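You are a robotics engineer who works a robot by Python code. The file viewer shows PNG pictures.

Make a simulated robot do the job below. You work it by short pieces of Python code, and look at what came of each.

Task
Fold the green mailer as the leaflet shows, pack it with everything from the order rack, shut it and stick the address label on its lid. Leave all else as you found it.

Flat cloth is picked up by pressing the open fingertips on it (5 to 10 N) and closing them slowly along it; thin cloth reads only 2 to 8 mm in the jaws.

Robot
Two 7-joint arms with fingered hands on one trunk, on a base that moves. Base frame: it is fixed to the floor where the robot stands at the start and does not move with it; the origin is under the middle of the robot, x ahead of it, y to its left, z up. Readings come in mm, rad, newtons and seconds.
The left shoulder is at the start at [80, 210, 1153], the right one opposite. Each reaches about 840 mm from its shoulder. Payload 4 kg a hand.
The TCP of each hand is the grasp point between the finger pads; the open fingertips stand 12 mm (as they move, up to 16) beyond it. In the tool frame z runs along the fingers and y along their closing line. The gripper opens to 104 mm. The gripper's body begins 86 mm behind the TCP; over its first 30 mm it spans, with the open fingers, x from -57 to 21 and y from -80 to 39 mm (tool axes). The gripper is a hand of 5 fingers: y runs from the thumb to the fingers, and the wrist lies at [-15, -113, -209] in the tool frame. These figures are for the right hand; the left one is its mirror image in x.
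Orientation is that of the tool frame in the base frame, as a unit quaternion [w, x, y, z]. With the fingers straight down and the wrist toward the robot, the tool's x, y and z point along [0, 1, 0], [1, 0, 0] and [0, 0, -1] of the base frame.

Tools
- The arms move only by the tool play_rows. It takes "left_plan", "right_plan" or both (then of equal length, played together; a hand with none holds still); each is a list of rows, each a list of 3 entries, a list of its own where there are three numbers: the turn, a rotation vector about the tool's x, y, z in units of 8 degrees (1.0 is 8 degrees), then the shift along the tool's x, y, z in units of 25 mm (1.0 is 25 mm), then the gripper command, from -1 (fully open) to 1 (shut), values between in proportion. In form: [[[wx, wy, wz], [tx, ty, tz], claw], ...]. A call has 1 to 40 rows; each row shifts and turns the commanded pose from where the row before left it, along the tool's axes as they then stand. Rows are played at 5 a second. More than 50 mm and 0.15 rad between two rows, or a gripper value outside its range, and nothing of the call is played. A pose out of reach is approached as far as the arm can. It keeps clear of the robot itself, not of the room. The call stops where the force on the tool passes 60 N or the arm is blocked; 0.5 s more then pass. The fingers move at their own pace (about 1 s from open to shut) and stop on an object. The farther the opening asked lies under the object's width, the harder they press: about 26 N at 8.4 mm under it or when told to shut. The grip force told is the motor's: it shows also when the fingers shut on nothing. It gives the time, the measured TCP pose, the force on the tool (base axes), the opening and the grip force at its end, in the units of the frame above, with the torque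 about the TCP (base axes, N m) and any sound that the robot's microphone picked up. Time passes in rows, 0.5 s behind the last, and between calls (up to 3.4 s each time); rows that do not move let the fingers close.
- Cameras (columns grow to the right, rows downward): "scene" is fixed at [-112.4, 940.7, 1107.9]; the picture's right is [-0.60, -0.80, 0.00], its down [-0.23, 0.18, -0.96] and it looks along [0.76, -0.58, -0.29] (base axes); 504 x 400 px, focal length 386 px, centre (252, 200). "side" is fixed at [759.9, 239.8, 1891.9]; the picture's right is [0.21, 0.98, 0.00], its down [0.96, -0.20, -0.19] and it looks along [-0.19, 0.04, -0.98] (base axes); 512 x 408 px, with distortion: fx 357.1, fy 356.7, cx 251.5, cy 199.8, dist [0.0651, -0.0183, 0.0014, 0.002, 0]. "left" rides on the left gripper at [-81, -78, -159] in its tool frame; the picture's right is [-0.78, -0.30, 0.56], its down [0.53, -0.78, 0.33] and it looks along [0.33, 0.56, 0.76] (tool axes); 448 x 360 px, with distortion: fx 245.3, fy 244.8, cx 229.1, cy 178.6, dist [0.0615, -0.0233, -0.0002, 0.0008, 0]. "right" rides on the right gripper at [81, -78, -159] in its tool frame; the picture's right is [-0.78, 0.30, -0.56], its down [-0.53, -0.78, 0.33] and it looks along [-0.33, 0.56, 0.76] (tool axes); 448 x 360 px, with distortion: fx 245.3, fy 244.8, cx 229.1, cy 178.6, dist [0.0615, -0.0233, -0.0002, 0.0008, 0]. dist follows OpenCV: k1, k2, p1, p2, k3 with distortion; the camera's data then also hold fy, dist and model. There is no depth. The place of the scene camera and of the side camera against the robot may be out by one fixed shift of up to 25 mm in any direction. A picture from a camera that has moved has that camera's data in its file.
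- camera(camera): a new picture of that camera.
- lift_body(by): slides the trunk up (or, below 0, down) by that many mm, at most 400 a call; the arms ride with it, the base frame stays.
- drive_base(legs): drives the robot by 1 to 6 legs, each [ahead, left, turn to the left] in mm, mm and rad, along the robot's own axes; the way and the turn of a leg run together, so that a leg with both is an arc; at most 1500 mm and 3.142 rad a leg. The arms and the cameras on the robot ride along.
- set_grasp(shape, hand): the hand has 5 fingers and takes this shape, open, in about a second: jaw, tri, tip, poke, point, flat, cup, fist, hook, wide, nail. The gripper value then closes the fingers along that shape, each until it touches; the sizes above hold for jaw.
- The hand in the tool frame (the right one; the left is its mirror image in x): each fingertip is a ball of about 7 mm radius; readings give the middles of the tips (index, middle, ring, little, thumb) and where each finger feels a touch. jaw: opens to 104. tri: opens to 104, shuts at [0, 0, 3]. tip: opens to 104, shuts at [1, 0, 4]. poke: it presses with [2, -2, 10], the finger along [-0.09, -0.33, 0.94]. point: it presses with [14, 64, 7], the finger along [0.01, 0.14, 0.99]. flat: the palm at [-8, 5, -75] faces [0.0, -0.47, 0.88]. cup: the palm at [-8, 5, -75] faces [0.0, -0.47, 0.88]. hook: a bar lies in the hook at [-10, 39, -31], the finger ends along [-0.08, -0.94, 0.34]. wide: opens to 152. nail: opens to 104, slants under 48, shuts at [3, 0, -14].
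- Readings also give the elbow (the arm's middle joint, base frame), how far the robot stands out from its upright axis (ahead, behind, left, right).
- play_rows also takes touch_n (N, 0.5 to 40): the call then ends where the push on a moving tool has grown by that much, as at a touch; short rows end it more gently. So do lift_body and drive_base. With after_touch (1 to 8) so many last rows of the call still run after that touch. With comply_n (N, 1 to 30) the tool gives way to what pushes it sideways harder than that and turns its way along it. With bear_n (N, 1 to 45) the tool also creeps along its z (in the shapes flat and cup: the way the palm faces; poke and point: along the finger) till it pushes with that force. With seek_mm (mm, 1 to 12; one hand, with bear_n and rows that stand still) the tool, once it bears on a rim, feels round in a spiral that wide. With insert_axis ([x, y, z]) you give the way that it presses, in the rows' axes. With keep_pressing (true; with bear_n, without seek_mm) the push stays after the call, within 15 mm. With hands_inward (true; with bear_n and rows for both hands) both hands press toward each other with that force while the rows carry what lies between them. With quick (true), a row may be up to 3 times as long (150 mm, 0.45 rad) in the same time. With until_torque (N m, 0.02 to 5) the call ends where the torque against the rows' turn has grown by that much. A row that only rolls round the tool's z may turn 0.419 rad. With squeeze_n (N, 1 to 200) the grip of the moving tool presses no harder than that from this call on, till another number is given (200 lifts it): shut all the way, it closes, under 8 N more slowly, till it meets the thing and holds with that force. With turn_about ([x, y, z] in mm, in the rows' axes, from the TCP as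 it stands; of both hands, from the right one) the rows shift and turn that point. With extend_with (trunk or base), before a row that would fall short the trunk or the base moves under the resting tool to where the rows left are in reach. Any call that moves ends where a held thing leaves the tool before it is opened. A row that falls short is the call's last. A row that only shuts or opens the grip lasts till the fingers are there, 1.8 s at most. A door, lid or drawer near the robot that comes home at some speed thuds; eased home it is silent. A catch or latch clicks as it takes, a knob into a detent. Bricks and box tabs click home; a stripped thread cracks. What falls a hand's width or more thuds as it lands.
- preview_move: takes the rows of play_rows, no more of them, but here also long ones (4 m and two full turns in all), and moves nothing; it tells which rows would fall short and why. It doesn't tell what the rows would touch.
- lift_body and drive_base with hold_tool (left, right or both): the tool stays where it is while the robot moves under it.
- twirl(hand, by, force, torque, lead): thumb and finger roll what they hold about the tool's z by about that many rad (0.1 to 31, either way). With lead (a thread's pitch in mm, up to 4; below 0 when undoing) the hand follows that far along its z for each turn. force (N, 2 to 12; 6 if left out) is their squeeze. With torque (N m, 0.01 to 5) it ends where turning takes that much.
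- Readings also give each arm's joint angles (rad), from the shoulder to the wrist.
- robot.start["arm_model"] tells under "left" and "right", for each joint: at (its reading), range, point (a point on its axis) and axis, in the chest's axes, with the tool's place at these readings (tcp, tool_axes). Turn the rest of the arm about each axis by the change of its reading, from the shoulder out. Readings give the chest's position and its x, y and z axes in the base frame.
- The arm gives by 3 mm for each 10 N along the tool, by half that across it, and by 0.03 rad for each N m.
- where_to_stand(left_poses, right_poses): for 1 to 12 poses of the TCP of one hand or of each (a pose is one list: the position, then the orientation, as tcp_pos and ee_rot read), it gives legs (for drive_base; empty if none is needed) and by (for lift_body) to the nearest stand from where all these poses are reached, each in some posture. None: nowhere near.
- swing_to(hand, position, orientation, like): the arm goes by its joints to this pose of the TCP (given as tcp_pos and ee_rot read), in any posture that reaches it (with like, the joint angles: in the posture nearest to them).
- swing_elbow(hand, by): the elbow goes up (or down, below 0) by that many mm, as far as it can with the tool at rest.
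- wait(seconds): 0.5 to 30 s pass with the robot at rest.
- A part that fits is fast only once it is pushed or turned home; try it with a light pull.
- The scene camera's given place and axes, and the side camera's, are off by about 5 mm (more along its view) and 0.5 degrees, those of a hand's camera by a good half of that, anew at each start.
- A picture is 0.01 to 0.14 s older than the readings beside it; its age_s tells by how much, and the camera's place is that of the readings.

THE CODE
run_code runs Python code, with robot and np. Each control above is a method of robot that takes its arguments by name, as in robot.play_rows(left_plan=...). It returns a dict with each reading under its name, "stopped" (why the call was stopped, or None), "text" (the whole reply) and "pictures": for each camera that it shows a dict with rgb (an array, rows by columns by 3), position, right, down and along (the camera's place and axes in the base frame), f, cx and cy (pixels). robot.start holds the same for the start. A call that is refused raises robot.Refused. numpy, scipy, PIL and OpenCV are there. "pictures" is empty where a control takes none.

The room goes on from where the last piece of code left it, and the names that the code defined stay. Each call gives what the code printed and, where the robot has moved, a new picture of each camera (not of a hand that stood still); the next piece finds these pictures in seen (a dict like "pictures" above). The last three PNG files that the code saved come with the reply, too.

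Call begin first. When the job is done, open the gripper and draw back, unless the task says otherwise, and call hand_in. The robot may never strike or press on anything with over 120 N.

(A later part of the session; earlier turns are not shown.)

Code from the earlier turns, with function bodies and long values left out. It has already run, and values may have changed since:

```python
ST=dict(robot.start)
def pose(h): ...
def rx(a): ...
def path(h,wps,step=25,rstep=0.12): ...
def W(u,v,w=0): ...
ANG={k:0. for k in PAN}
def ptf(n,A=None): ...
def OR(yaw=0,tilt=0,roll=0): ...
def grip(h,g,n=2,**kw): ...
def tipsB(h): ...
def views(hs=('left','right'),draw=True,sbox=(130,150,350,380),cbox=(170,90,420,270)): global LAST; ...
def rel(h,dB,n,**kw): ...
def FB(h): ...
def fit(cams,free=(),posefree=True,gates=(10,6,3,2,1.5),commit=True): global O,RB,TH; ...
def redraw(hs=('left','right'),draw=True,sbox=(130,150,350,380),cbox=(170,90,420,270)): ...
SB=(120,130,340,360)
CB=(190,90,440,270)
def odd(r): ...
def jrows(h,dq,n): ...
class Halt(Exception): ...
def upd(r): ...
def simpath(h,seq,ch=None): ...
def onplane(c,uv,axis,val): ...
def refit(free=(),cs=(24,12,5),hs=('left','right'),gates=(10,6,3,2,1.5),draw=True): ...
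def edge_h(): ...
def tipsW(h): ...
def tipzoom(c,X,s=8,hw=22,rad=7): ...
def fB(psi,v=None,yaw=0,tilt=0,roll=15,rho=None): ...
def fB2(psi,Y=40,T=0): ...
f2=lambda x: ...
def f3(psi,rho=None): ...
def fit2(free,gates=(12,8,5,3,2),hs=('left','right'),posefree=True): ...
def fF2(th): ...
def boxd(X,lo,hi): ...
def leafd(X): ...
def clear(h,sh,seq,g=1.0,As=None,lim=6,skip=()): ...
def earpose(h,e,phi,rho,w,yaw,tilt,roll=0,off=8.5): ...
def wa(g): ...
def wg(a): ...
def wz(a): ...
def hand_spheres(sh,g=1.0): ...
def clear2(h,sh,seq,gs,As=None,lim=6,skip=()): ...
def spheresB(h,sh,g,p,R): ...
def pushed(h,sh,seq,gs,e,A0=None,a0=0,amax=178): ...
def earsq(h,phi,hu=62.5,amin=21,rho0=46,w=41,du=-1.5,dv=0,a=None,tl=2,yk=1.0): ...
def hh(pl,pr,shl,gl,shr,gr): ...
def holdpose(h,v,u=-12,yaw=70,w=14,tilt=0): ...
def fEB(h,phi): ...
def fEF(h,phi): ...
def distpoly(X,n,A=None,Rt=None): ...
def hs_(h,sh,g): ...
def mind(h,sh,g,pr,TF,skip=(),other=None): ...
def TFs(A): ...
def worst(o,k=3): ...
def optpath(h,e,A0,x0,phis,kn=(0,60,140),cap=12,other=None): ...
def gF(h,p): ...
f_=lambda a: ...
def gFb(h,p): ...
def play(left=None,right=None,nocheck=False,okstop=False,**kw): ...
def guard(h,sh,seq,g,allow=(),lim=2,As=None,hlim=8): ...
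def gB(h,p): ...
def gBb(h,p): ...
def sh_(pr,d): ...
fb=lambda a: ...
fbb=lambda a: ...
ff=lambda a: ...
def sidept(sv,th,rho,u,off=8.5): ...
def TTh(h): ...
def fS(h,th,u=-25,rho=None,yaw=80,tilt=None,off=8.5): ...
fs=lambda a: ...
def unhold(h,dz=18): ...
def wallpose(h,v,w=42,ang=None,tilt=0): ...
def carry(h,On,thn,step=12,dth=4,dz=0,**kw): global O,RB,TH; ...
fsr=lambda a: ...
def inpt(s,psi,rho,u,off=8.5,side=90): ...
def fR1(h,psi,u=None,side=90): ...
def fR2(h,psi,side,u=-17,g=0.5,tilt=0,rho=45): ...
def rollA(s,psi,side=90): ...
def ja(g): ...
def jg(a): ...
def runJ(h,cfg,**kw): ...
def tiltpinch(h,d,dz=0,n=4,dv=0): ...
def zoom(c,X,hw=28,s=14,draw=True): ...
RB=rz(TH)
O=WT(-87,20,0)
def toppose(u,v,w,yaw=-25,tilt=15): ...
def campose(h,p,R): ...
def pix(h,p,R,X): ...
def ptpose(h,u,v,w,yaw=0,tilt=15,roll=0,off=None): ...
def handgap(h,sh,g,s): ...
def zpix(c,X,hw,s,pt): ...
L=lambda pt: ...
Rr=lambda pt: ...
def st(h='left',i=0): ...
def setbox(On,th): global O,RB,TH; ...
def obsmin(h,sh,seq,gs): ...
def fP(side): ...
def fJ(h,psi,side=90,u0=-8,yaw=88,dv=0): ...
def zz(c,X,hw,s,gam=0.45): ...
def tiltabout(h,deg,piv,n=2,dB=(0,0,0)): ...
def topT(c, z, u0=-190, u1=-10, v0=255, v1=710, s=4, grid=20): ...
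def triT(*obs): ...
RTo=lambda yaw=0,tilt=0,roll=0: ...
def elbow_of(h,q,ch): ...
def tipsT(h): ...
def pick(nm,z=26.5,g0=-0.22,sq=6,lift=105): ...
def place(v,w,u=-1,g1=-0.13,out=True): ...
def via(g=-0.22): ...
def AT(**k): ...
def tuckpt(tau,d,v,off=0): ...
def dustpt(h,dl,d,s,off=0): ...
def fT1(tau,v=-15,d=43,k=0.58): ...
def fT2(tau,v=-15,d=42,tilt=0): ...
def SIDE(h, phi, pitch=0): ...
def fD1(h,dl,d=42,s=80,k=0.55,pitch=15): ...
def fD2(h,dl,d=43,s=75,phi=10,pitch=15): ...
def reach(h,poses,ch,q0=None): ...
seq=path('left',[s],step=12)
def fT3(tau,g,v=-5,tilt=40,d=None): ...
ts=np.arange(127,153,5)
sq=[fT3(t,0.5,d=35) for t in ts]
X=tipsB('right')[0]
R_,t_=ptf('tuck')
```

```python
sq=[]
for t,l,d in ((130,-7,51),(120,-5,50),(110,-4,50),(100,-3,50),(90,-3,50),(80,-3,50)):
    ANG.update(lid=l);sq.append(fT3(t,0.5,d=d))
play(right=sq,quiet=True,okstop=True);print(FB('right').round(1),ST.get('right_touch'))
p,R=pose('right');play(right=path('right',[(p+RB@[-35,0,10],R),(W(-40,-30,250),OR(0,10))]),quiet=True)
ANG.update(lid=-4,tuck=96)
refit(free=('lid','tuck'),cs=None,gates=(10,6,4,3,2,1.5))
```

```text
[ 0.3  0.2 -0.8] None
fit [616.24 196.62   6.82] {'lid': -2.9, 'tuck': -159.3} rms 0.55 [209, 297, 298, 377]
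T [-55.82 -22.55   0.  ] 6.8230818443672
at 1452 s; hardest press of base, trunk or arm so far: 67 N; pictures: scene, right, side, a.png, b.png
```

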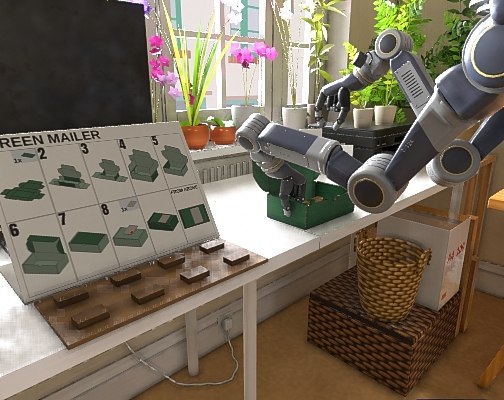

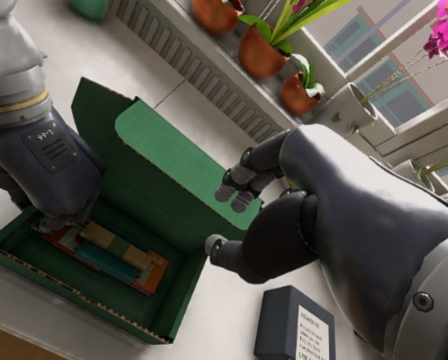

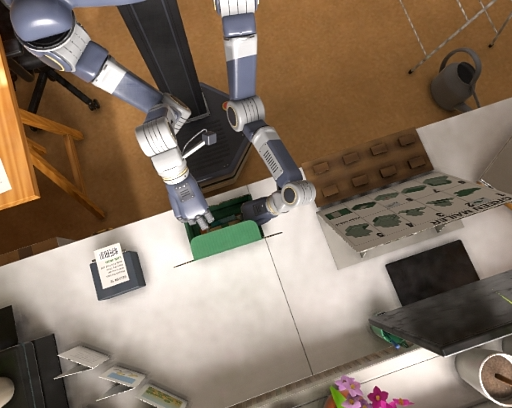

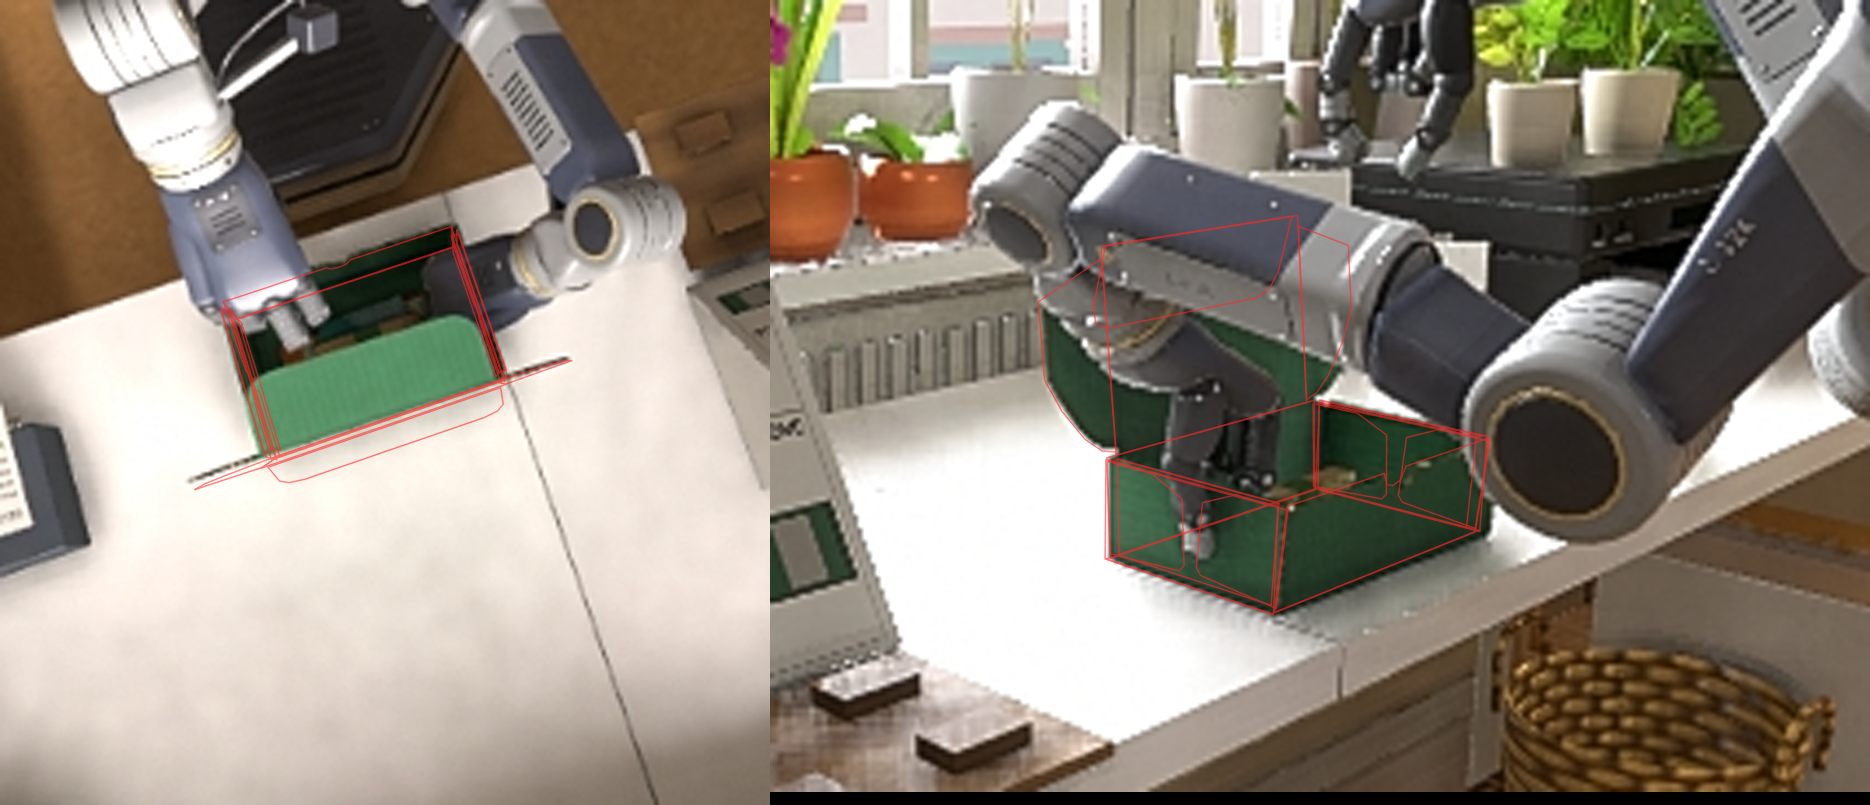

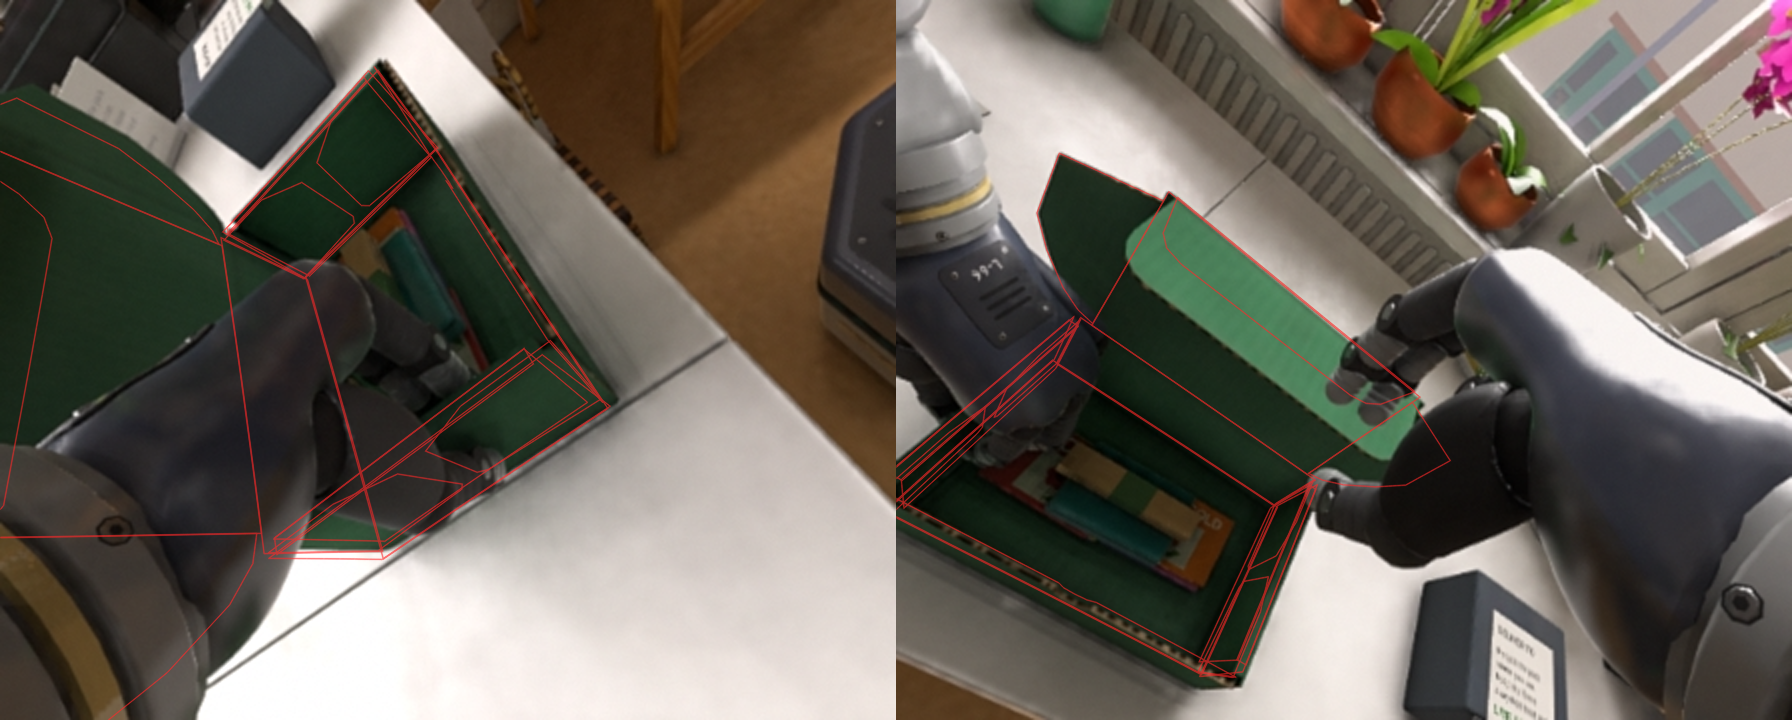

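```python
ANG.update(lid=-2,tuck=95,back=87.5);setbox(O,5)
fit(list(LAST.values()),(),gates=(8,6,4,3,2,1.5));fit(list(LAST.values()),('lid','tuck','front'),gates=(5,3,2,1.5));redraw(('left','right'),sbox=SB,cbox=CB,draw=True)
```

```text
fit [618.72 195.41   4.14] {} rms 0.64 [197, 295, 419, 312]
fit [614.43 194.91   4.46] {'lid': -4.8, 'tuck': 97.2, 'front': 81.4} rms 0.60 [257, 314, 477, 355]
at 1452 s; hardest press of base, trunk or arm so far: 67 N; pictures: a.png, b.png
```

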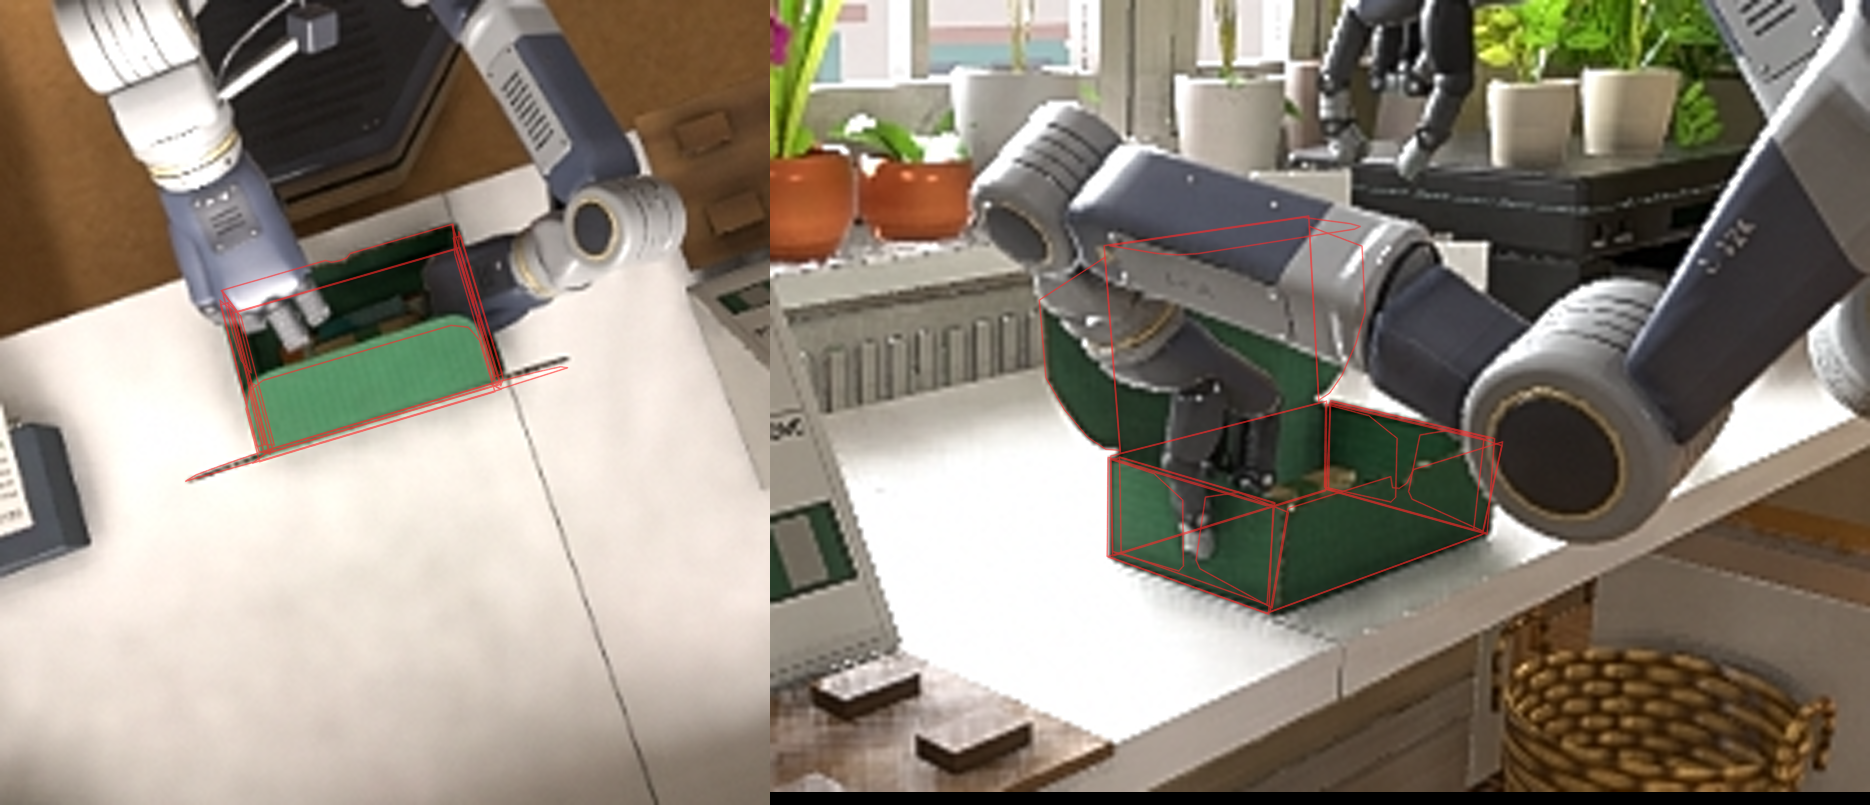

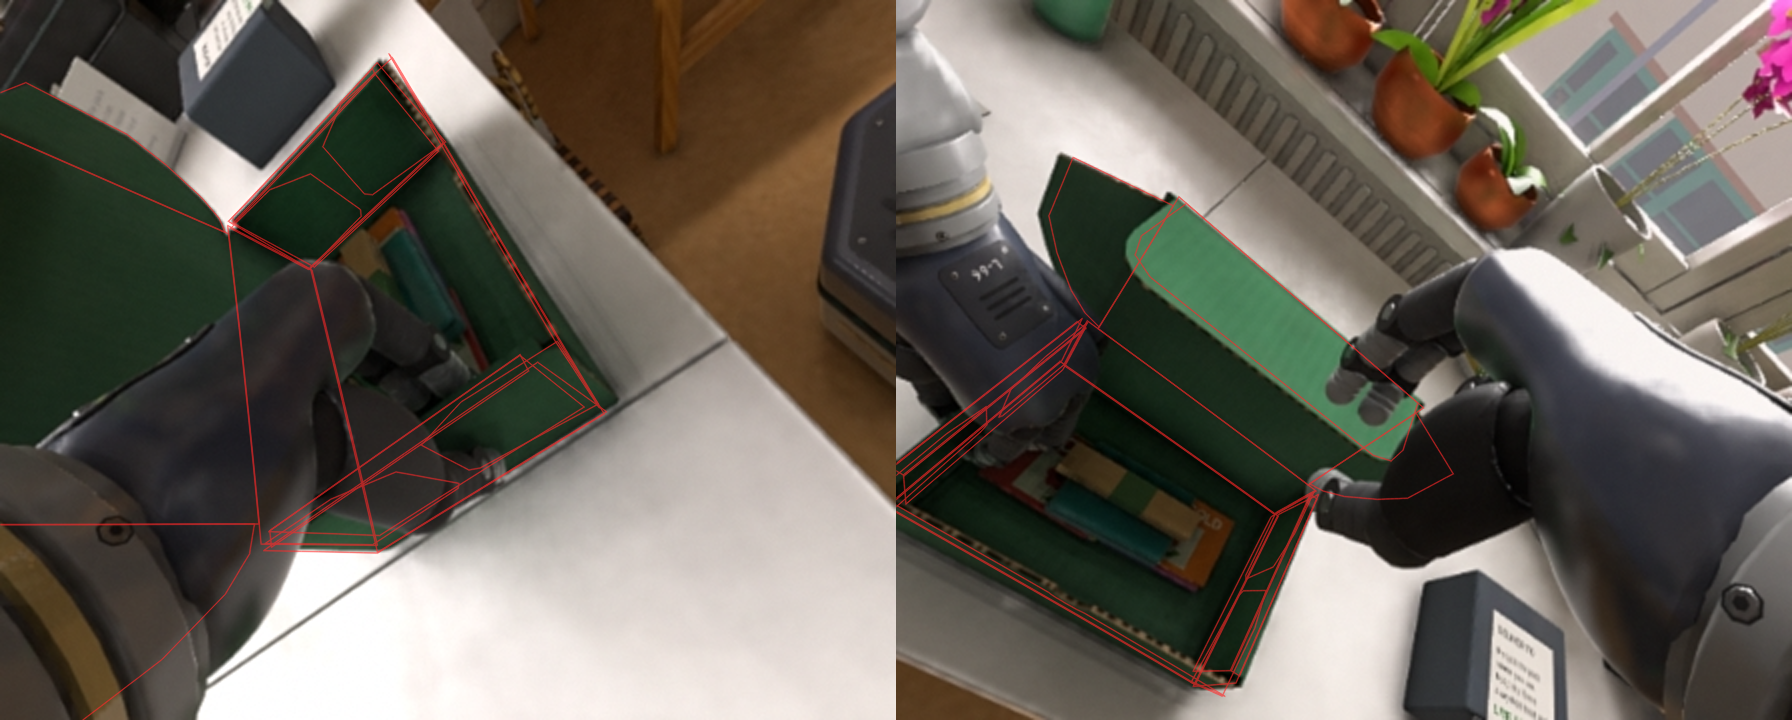

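```python
print(FB('left'),tipsB('left').round(1))
rel('left',[0,-1,3.5],2);print(FB('left'))
ANG.update(lid=-3,front=85)
refit(cs=None,gates=(8,6,4,3,2,1.5));fit(list(LAST.values()),('lid','tuck','front'),gates=(4,3,2,1.5));redraw(('left','right'),sbox=SB,cbox=CB,draw=True)
```

```text
[-0.71 -0.05  5.8 ] [[-30.   95.9  31.6]
 [-11.4  94.8  31.8]
 [  5.6  95.3  34.8]
 [ 19.1  94.3  48.1]
 [-21.9 113.4  32.4]]
[ 0.28 -0.32 -0.3 ]
fit [623.28 195.92   6.16] {} rms 0.72 [153, 259, 220, 273]
T [-48.92 -24.09   0.  ] 6.163226929476527
fit [621.95 196.11   8.84] {'lid': -5.4, 'tuck': 83.0, 'front': 86.1} rms 0.65 [219, 288, 243, 369]
at 1453 s; hardest press of base, trunk or arm so far: 67 N; pictures: scene, side, a.png, b.png
```

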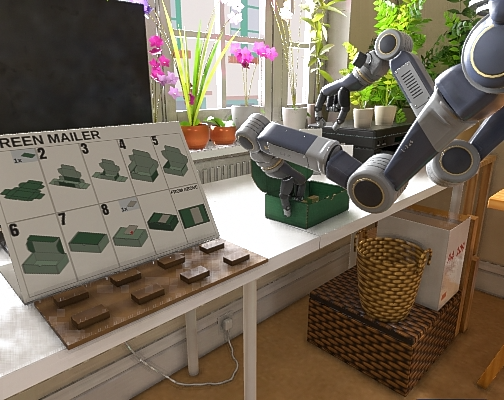

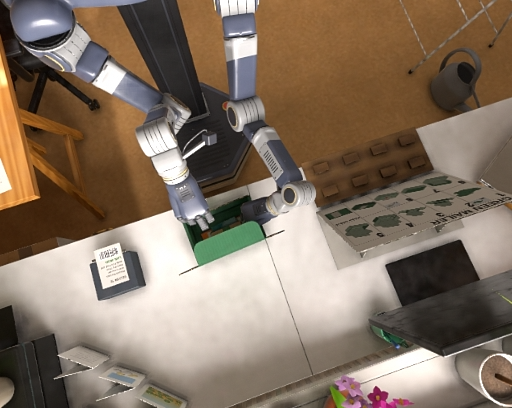

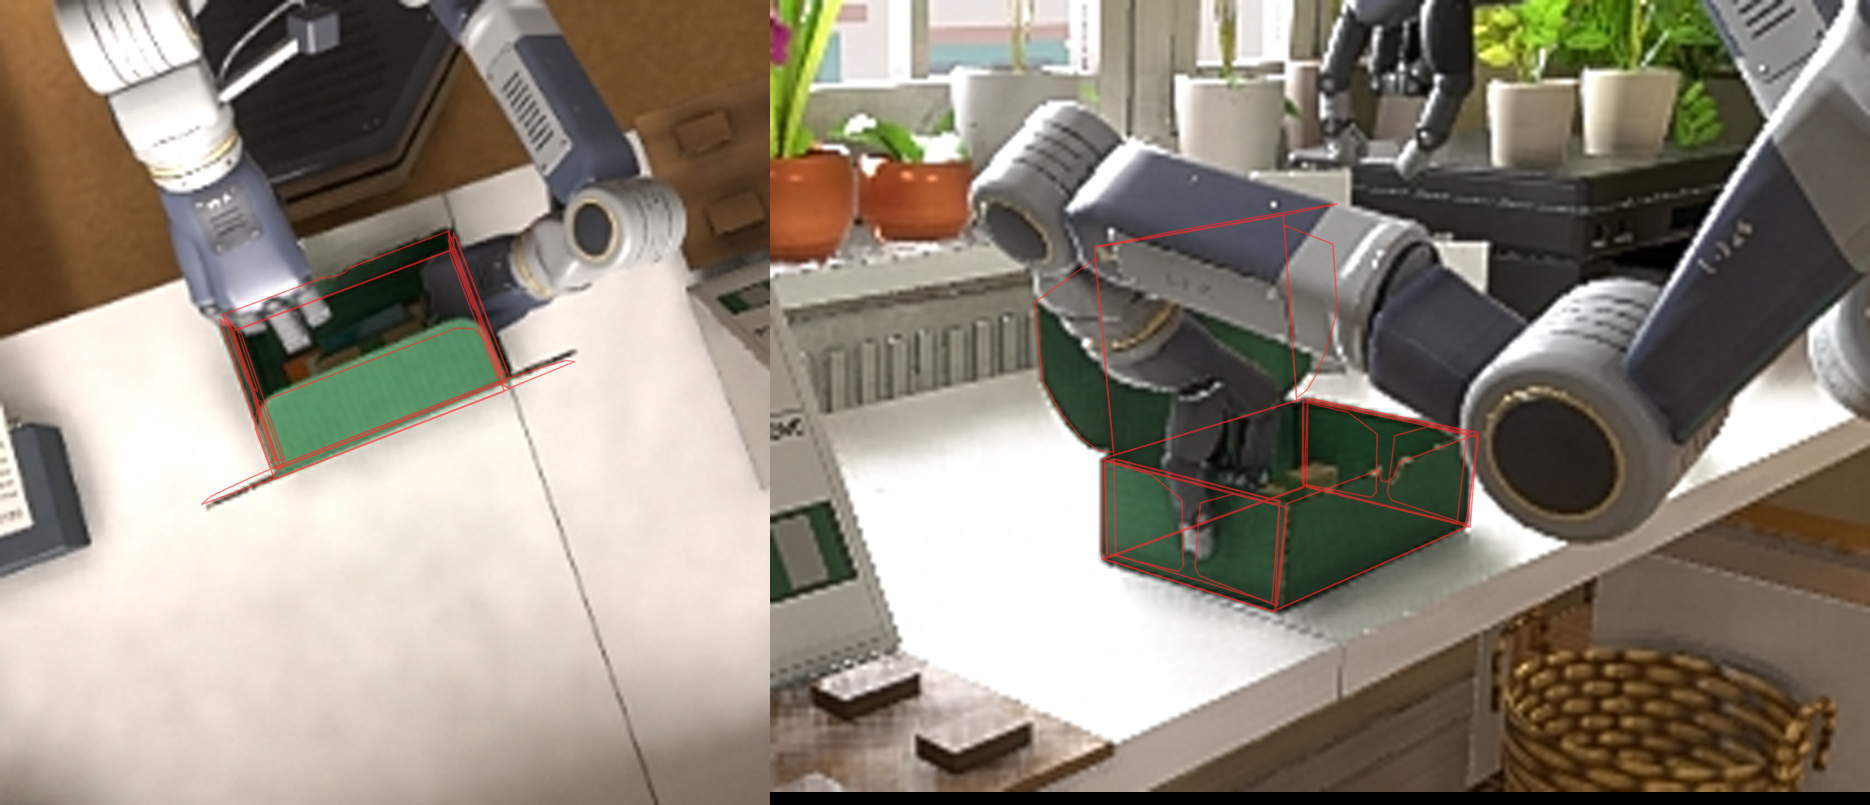

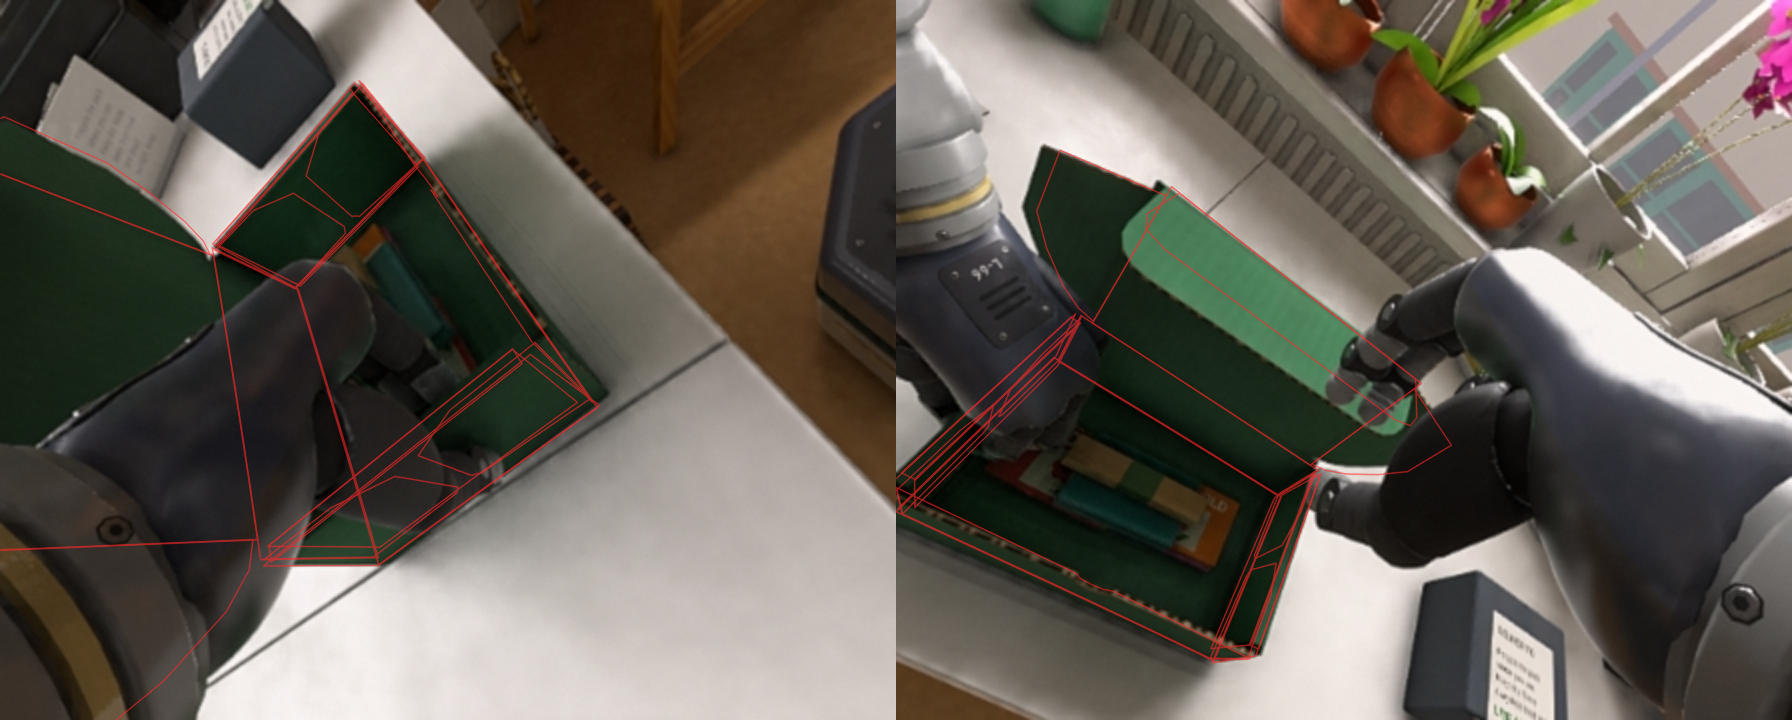

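```python
ANG.update(lid=-3,front=85,tuck=97);setbox([623.5,198,734.4],11.5)
refit(cs=None,gates=(5,4,3,2,1.5));fit(list(LAST.values()),('lid','tuck','front'),gates=(4,3,2,1.5));redraw(('left','right'),sbox=SB,cbox=CB,draw=True)
```

```text
fit [626.15 197.46   9.08] {} rms 0.65 [242, 293, 425, 364]
T [-45.89 -22.91   0.  ] 9.077855457470747
fit [624.68 197.32   9.19] {'lid': -4.0, 'tuck': 69.7, 'front': 85.5} rms 0.64 [245, 295, 436, 367]
at 1453 s; hardest press of base, trunk or arm so far: 67 N; pictures: a.png, b.png
```

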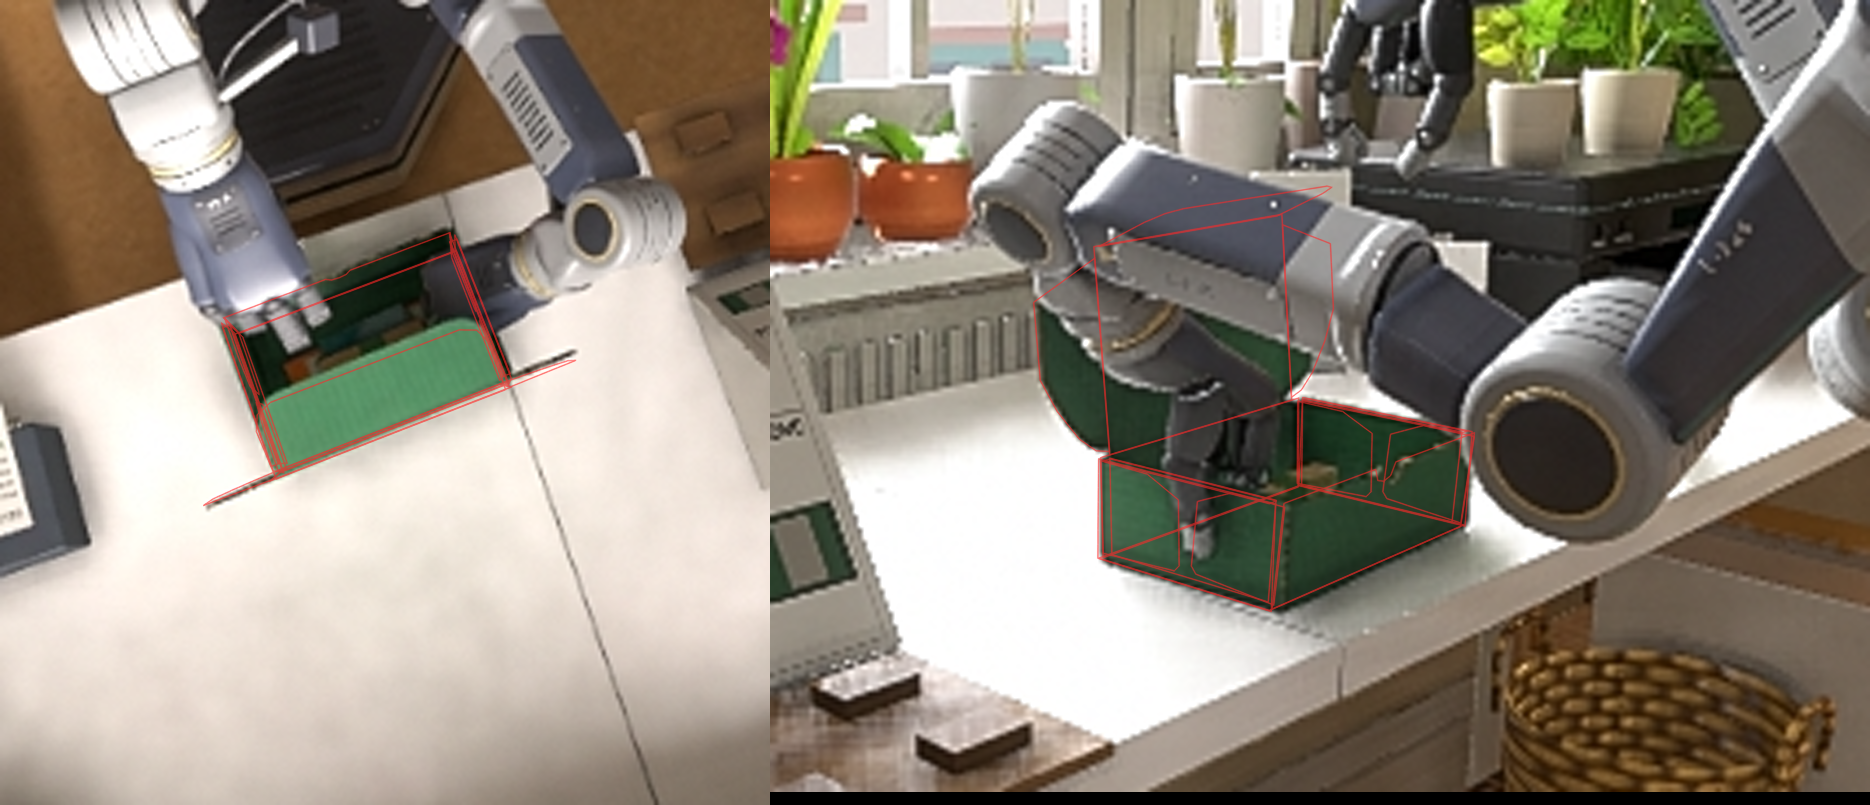

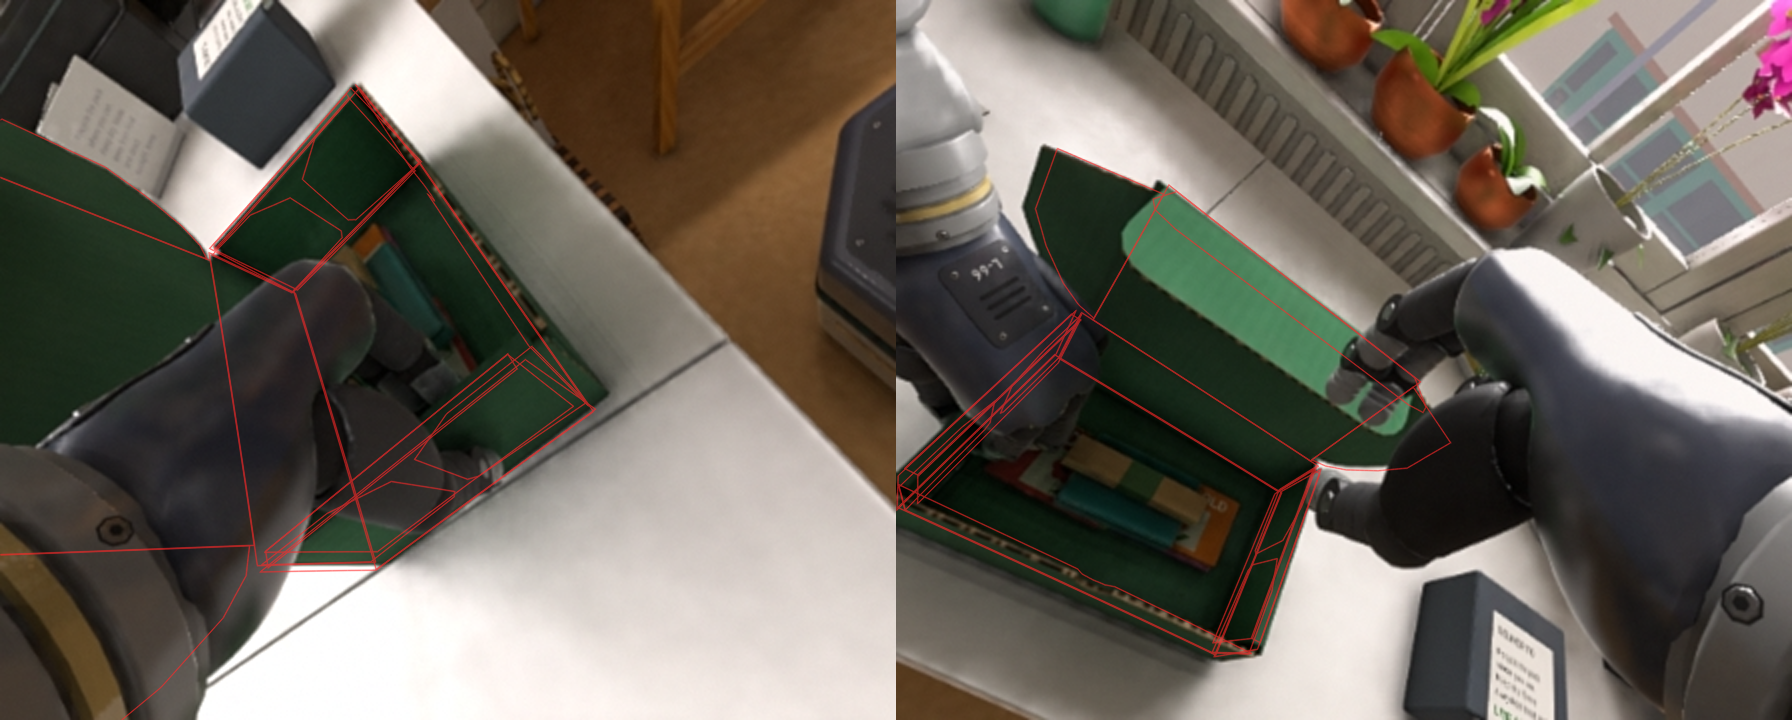

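```python
setbox([623.5,198,734.4],11.3);ANG.update(lid=-3,front=85,tuck=99)
grip('left',0.45,4)
p,R=pose('left')
seq=path('left',[(p+RB@[-5,0,65],R),(W(-70,170,110),OR(-75,5)),(W(-110,200,110),OR(-45,15))]);print(simpath('left',seq)[:3]);guard('left','jaw',seq,0.45,lim=1)
play(left=seq,quiet=True)
refit(cs=(8,4,3),gates=(5,4,3,2,1.5));fit(list(LAST.values()),('lid','tuck','front'),gates=(4,3,2,1.5));redraw(('left','right'),sbox=SB,cbox=CB,draw=True)
```

```text
(np.float64(-1.687158463565776), np.float64(0.010000000000000009), np.float64(0.15596535738248704))
clear left {('palm', 'tuck'): (-2.4, 2), ('f3', 'tuck'): (-0.2, 2)}
BAD {('palm', 'tuck'): (-2.4, 2), ('f3', 'tuck'): (-0.2, 2)}
Traceback (most recent call last):
  File "code209", line 4, in <module>
    seq=path('left',[(p+RB@[-5,0,65],R),(W(-70,170,110),OR(-75,5)),(W(-110,200,110),OR(-45,15))]);print(simpath('left',seq)[:3]);guard('left','jaw',seq,0.45,lim=1)
                                                                                                                                 ~~~~~^^^^^^^^^^^^^^^^^^^^^^^^^^^^^
  File "code96", line 3, in guard
    _guard0(h,sh,seq,g,allow,lim,As)
    ~~~~~~~^^^^^^^^^^^^^^^^^^^^^^^^^
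  File "code83", line 5, in guard
    if bad: print('BAD',bad);raise Halt()
                             ^^^^^^^^^^^^
Halt
at 1454 s; hardest press of base, trunk or arm so far: 67 N; pictures: scene, left, side
```

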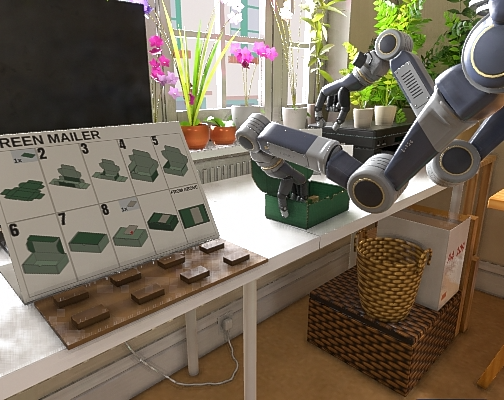

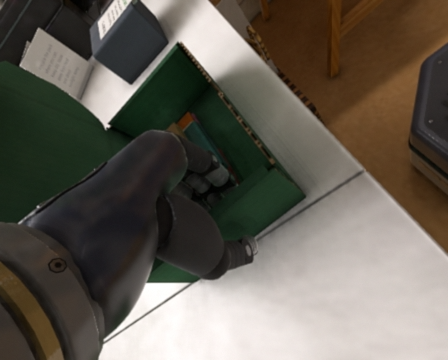

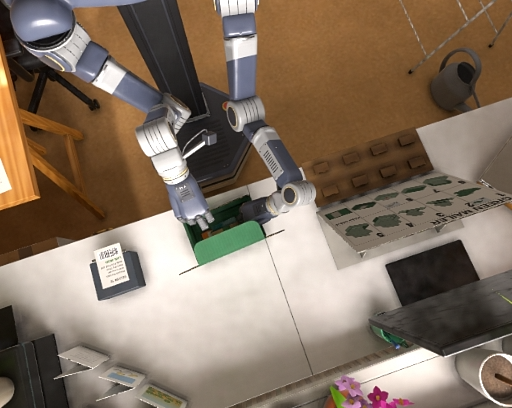

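```python
p,R=pose('left')
seq=path('left',[(p+RB@[-14,0,30],R),(p+RB@[-20,2,50],R@rx(-4)),(W(-70,165,92),OR(-80,12)),(W(-110,210,100),OR(-50,20))],step=15);print(simpath('left',seq));guard('left','jaw',seq,0.45,lim=1)
play(left=seq,quiet=True)
refit(cs=(8,4,3),gates=(5,4,3,2,1.5));fit(list(LAST.values()),('lid','tuck','front'),gates=(4,3,2,1.5));redraw(('left','right'),sbox=SB,cbox=CB,draw=True)
```

```text
(np.float64(-1.7233265259901271), np.float64(0.010000000000000009), np.float64(0.1330833772897218), array([-0.18,  0.23,  0.73,  1.91,  0.83, -1.72, -1.07]))
clear left {}
  hands (108.2, 'palm', 'tip0', 4)
fit [624.88 199.94   9.57] {} rms 0.71 [278, 260, 414, 507]
T [-46.84 -20.3    0.  ] 9.57334054771634
fit [624.03 199.85   9.79] {'lid': -3.7, 'tuck': 101.1, 'front': 82.7} rms 0.69 [296, 273, 426, 533]
at 1458 s; hardest press of base, trunk or arm so far: 67 N; pictures: scene, left, side, a.png, b.png
```

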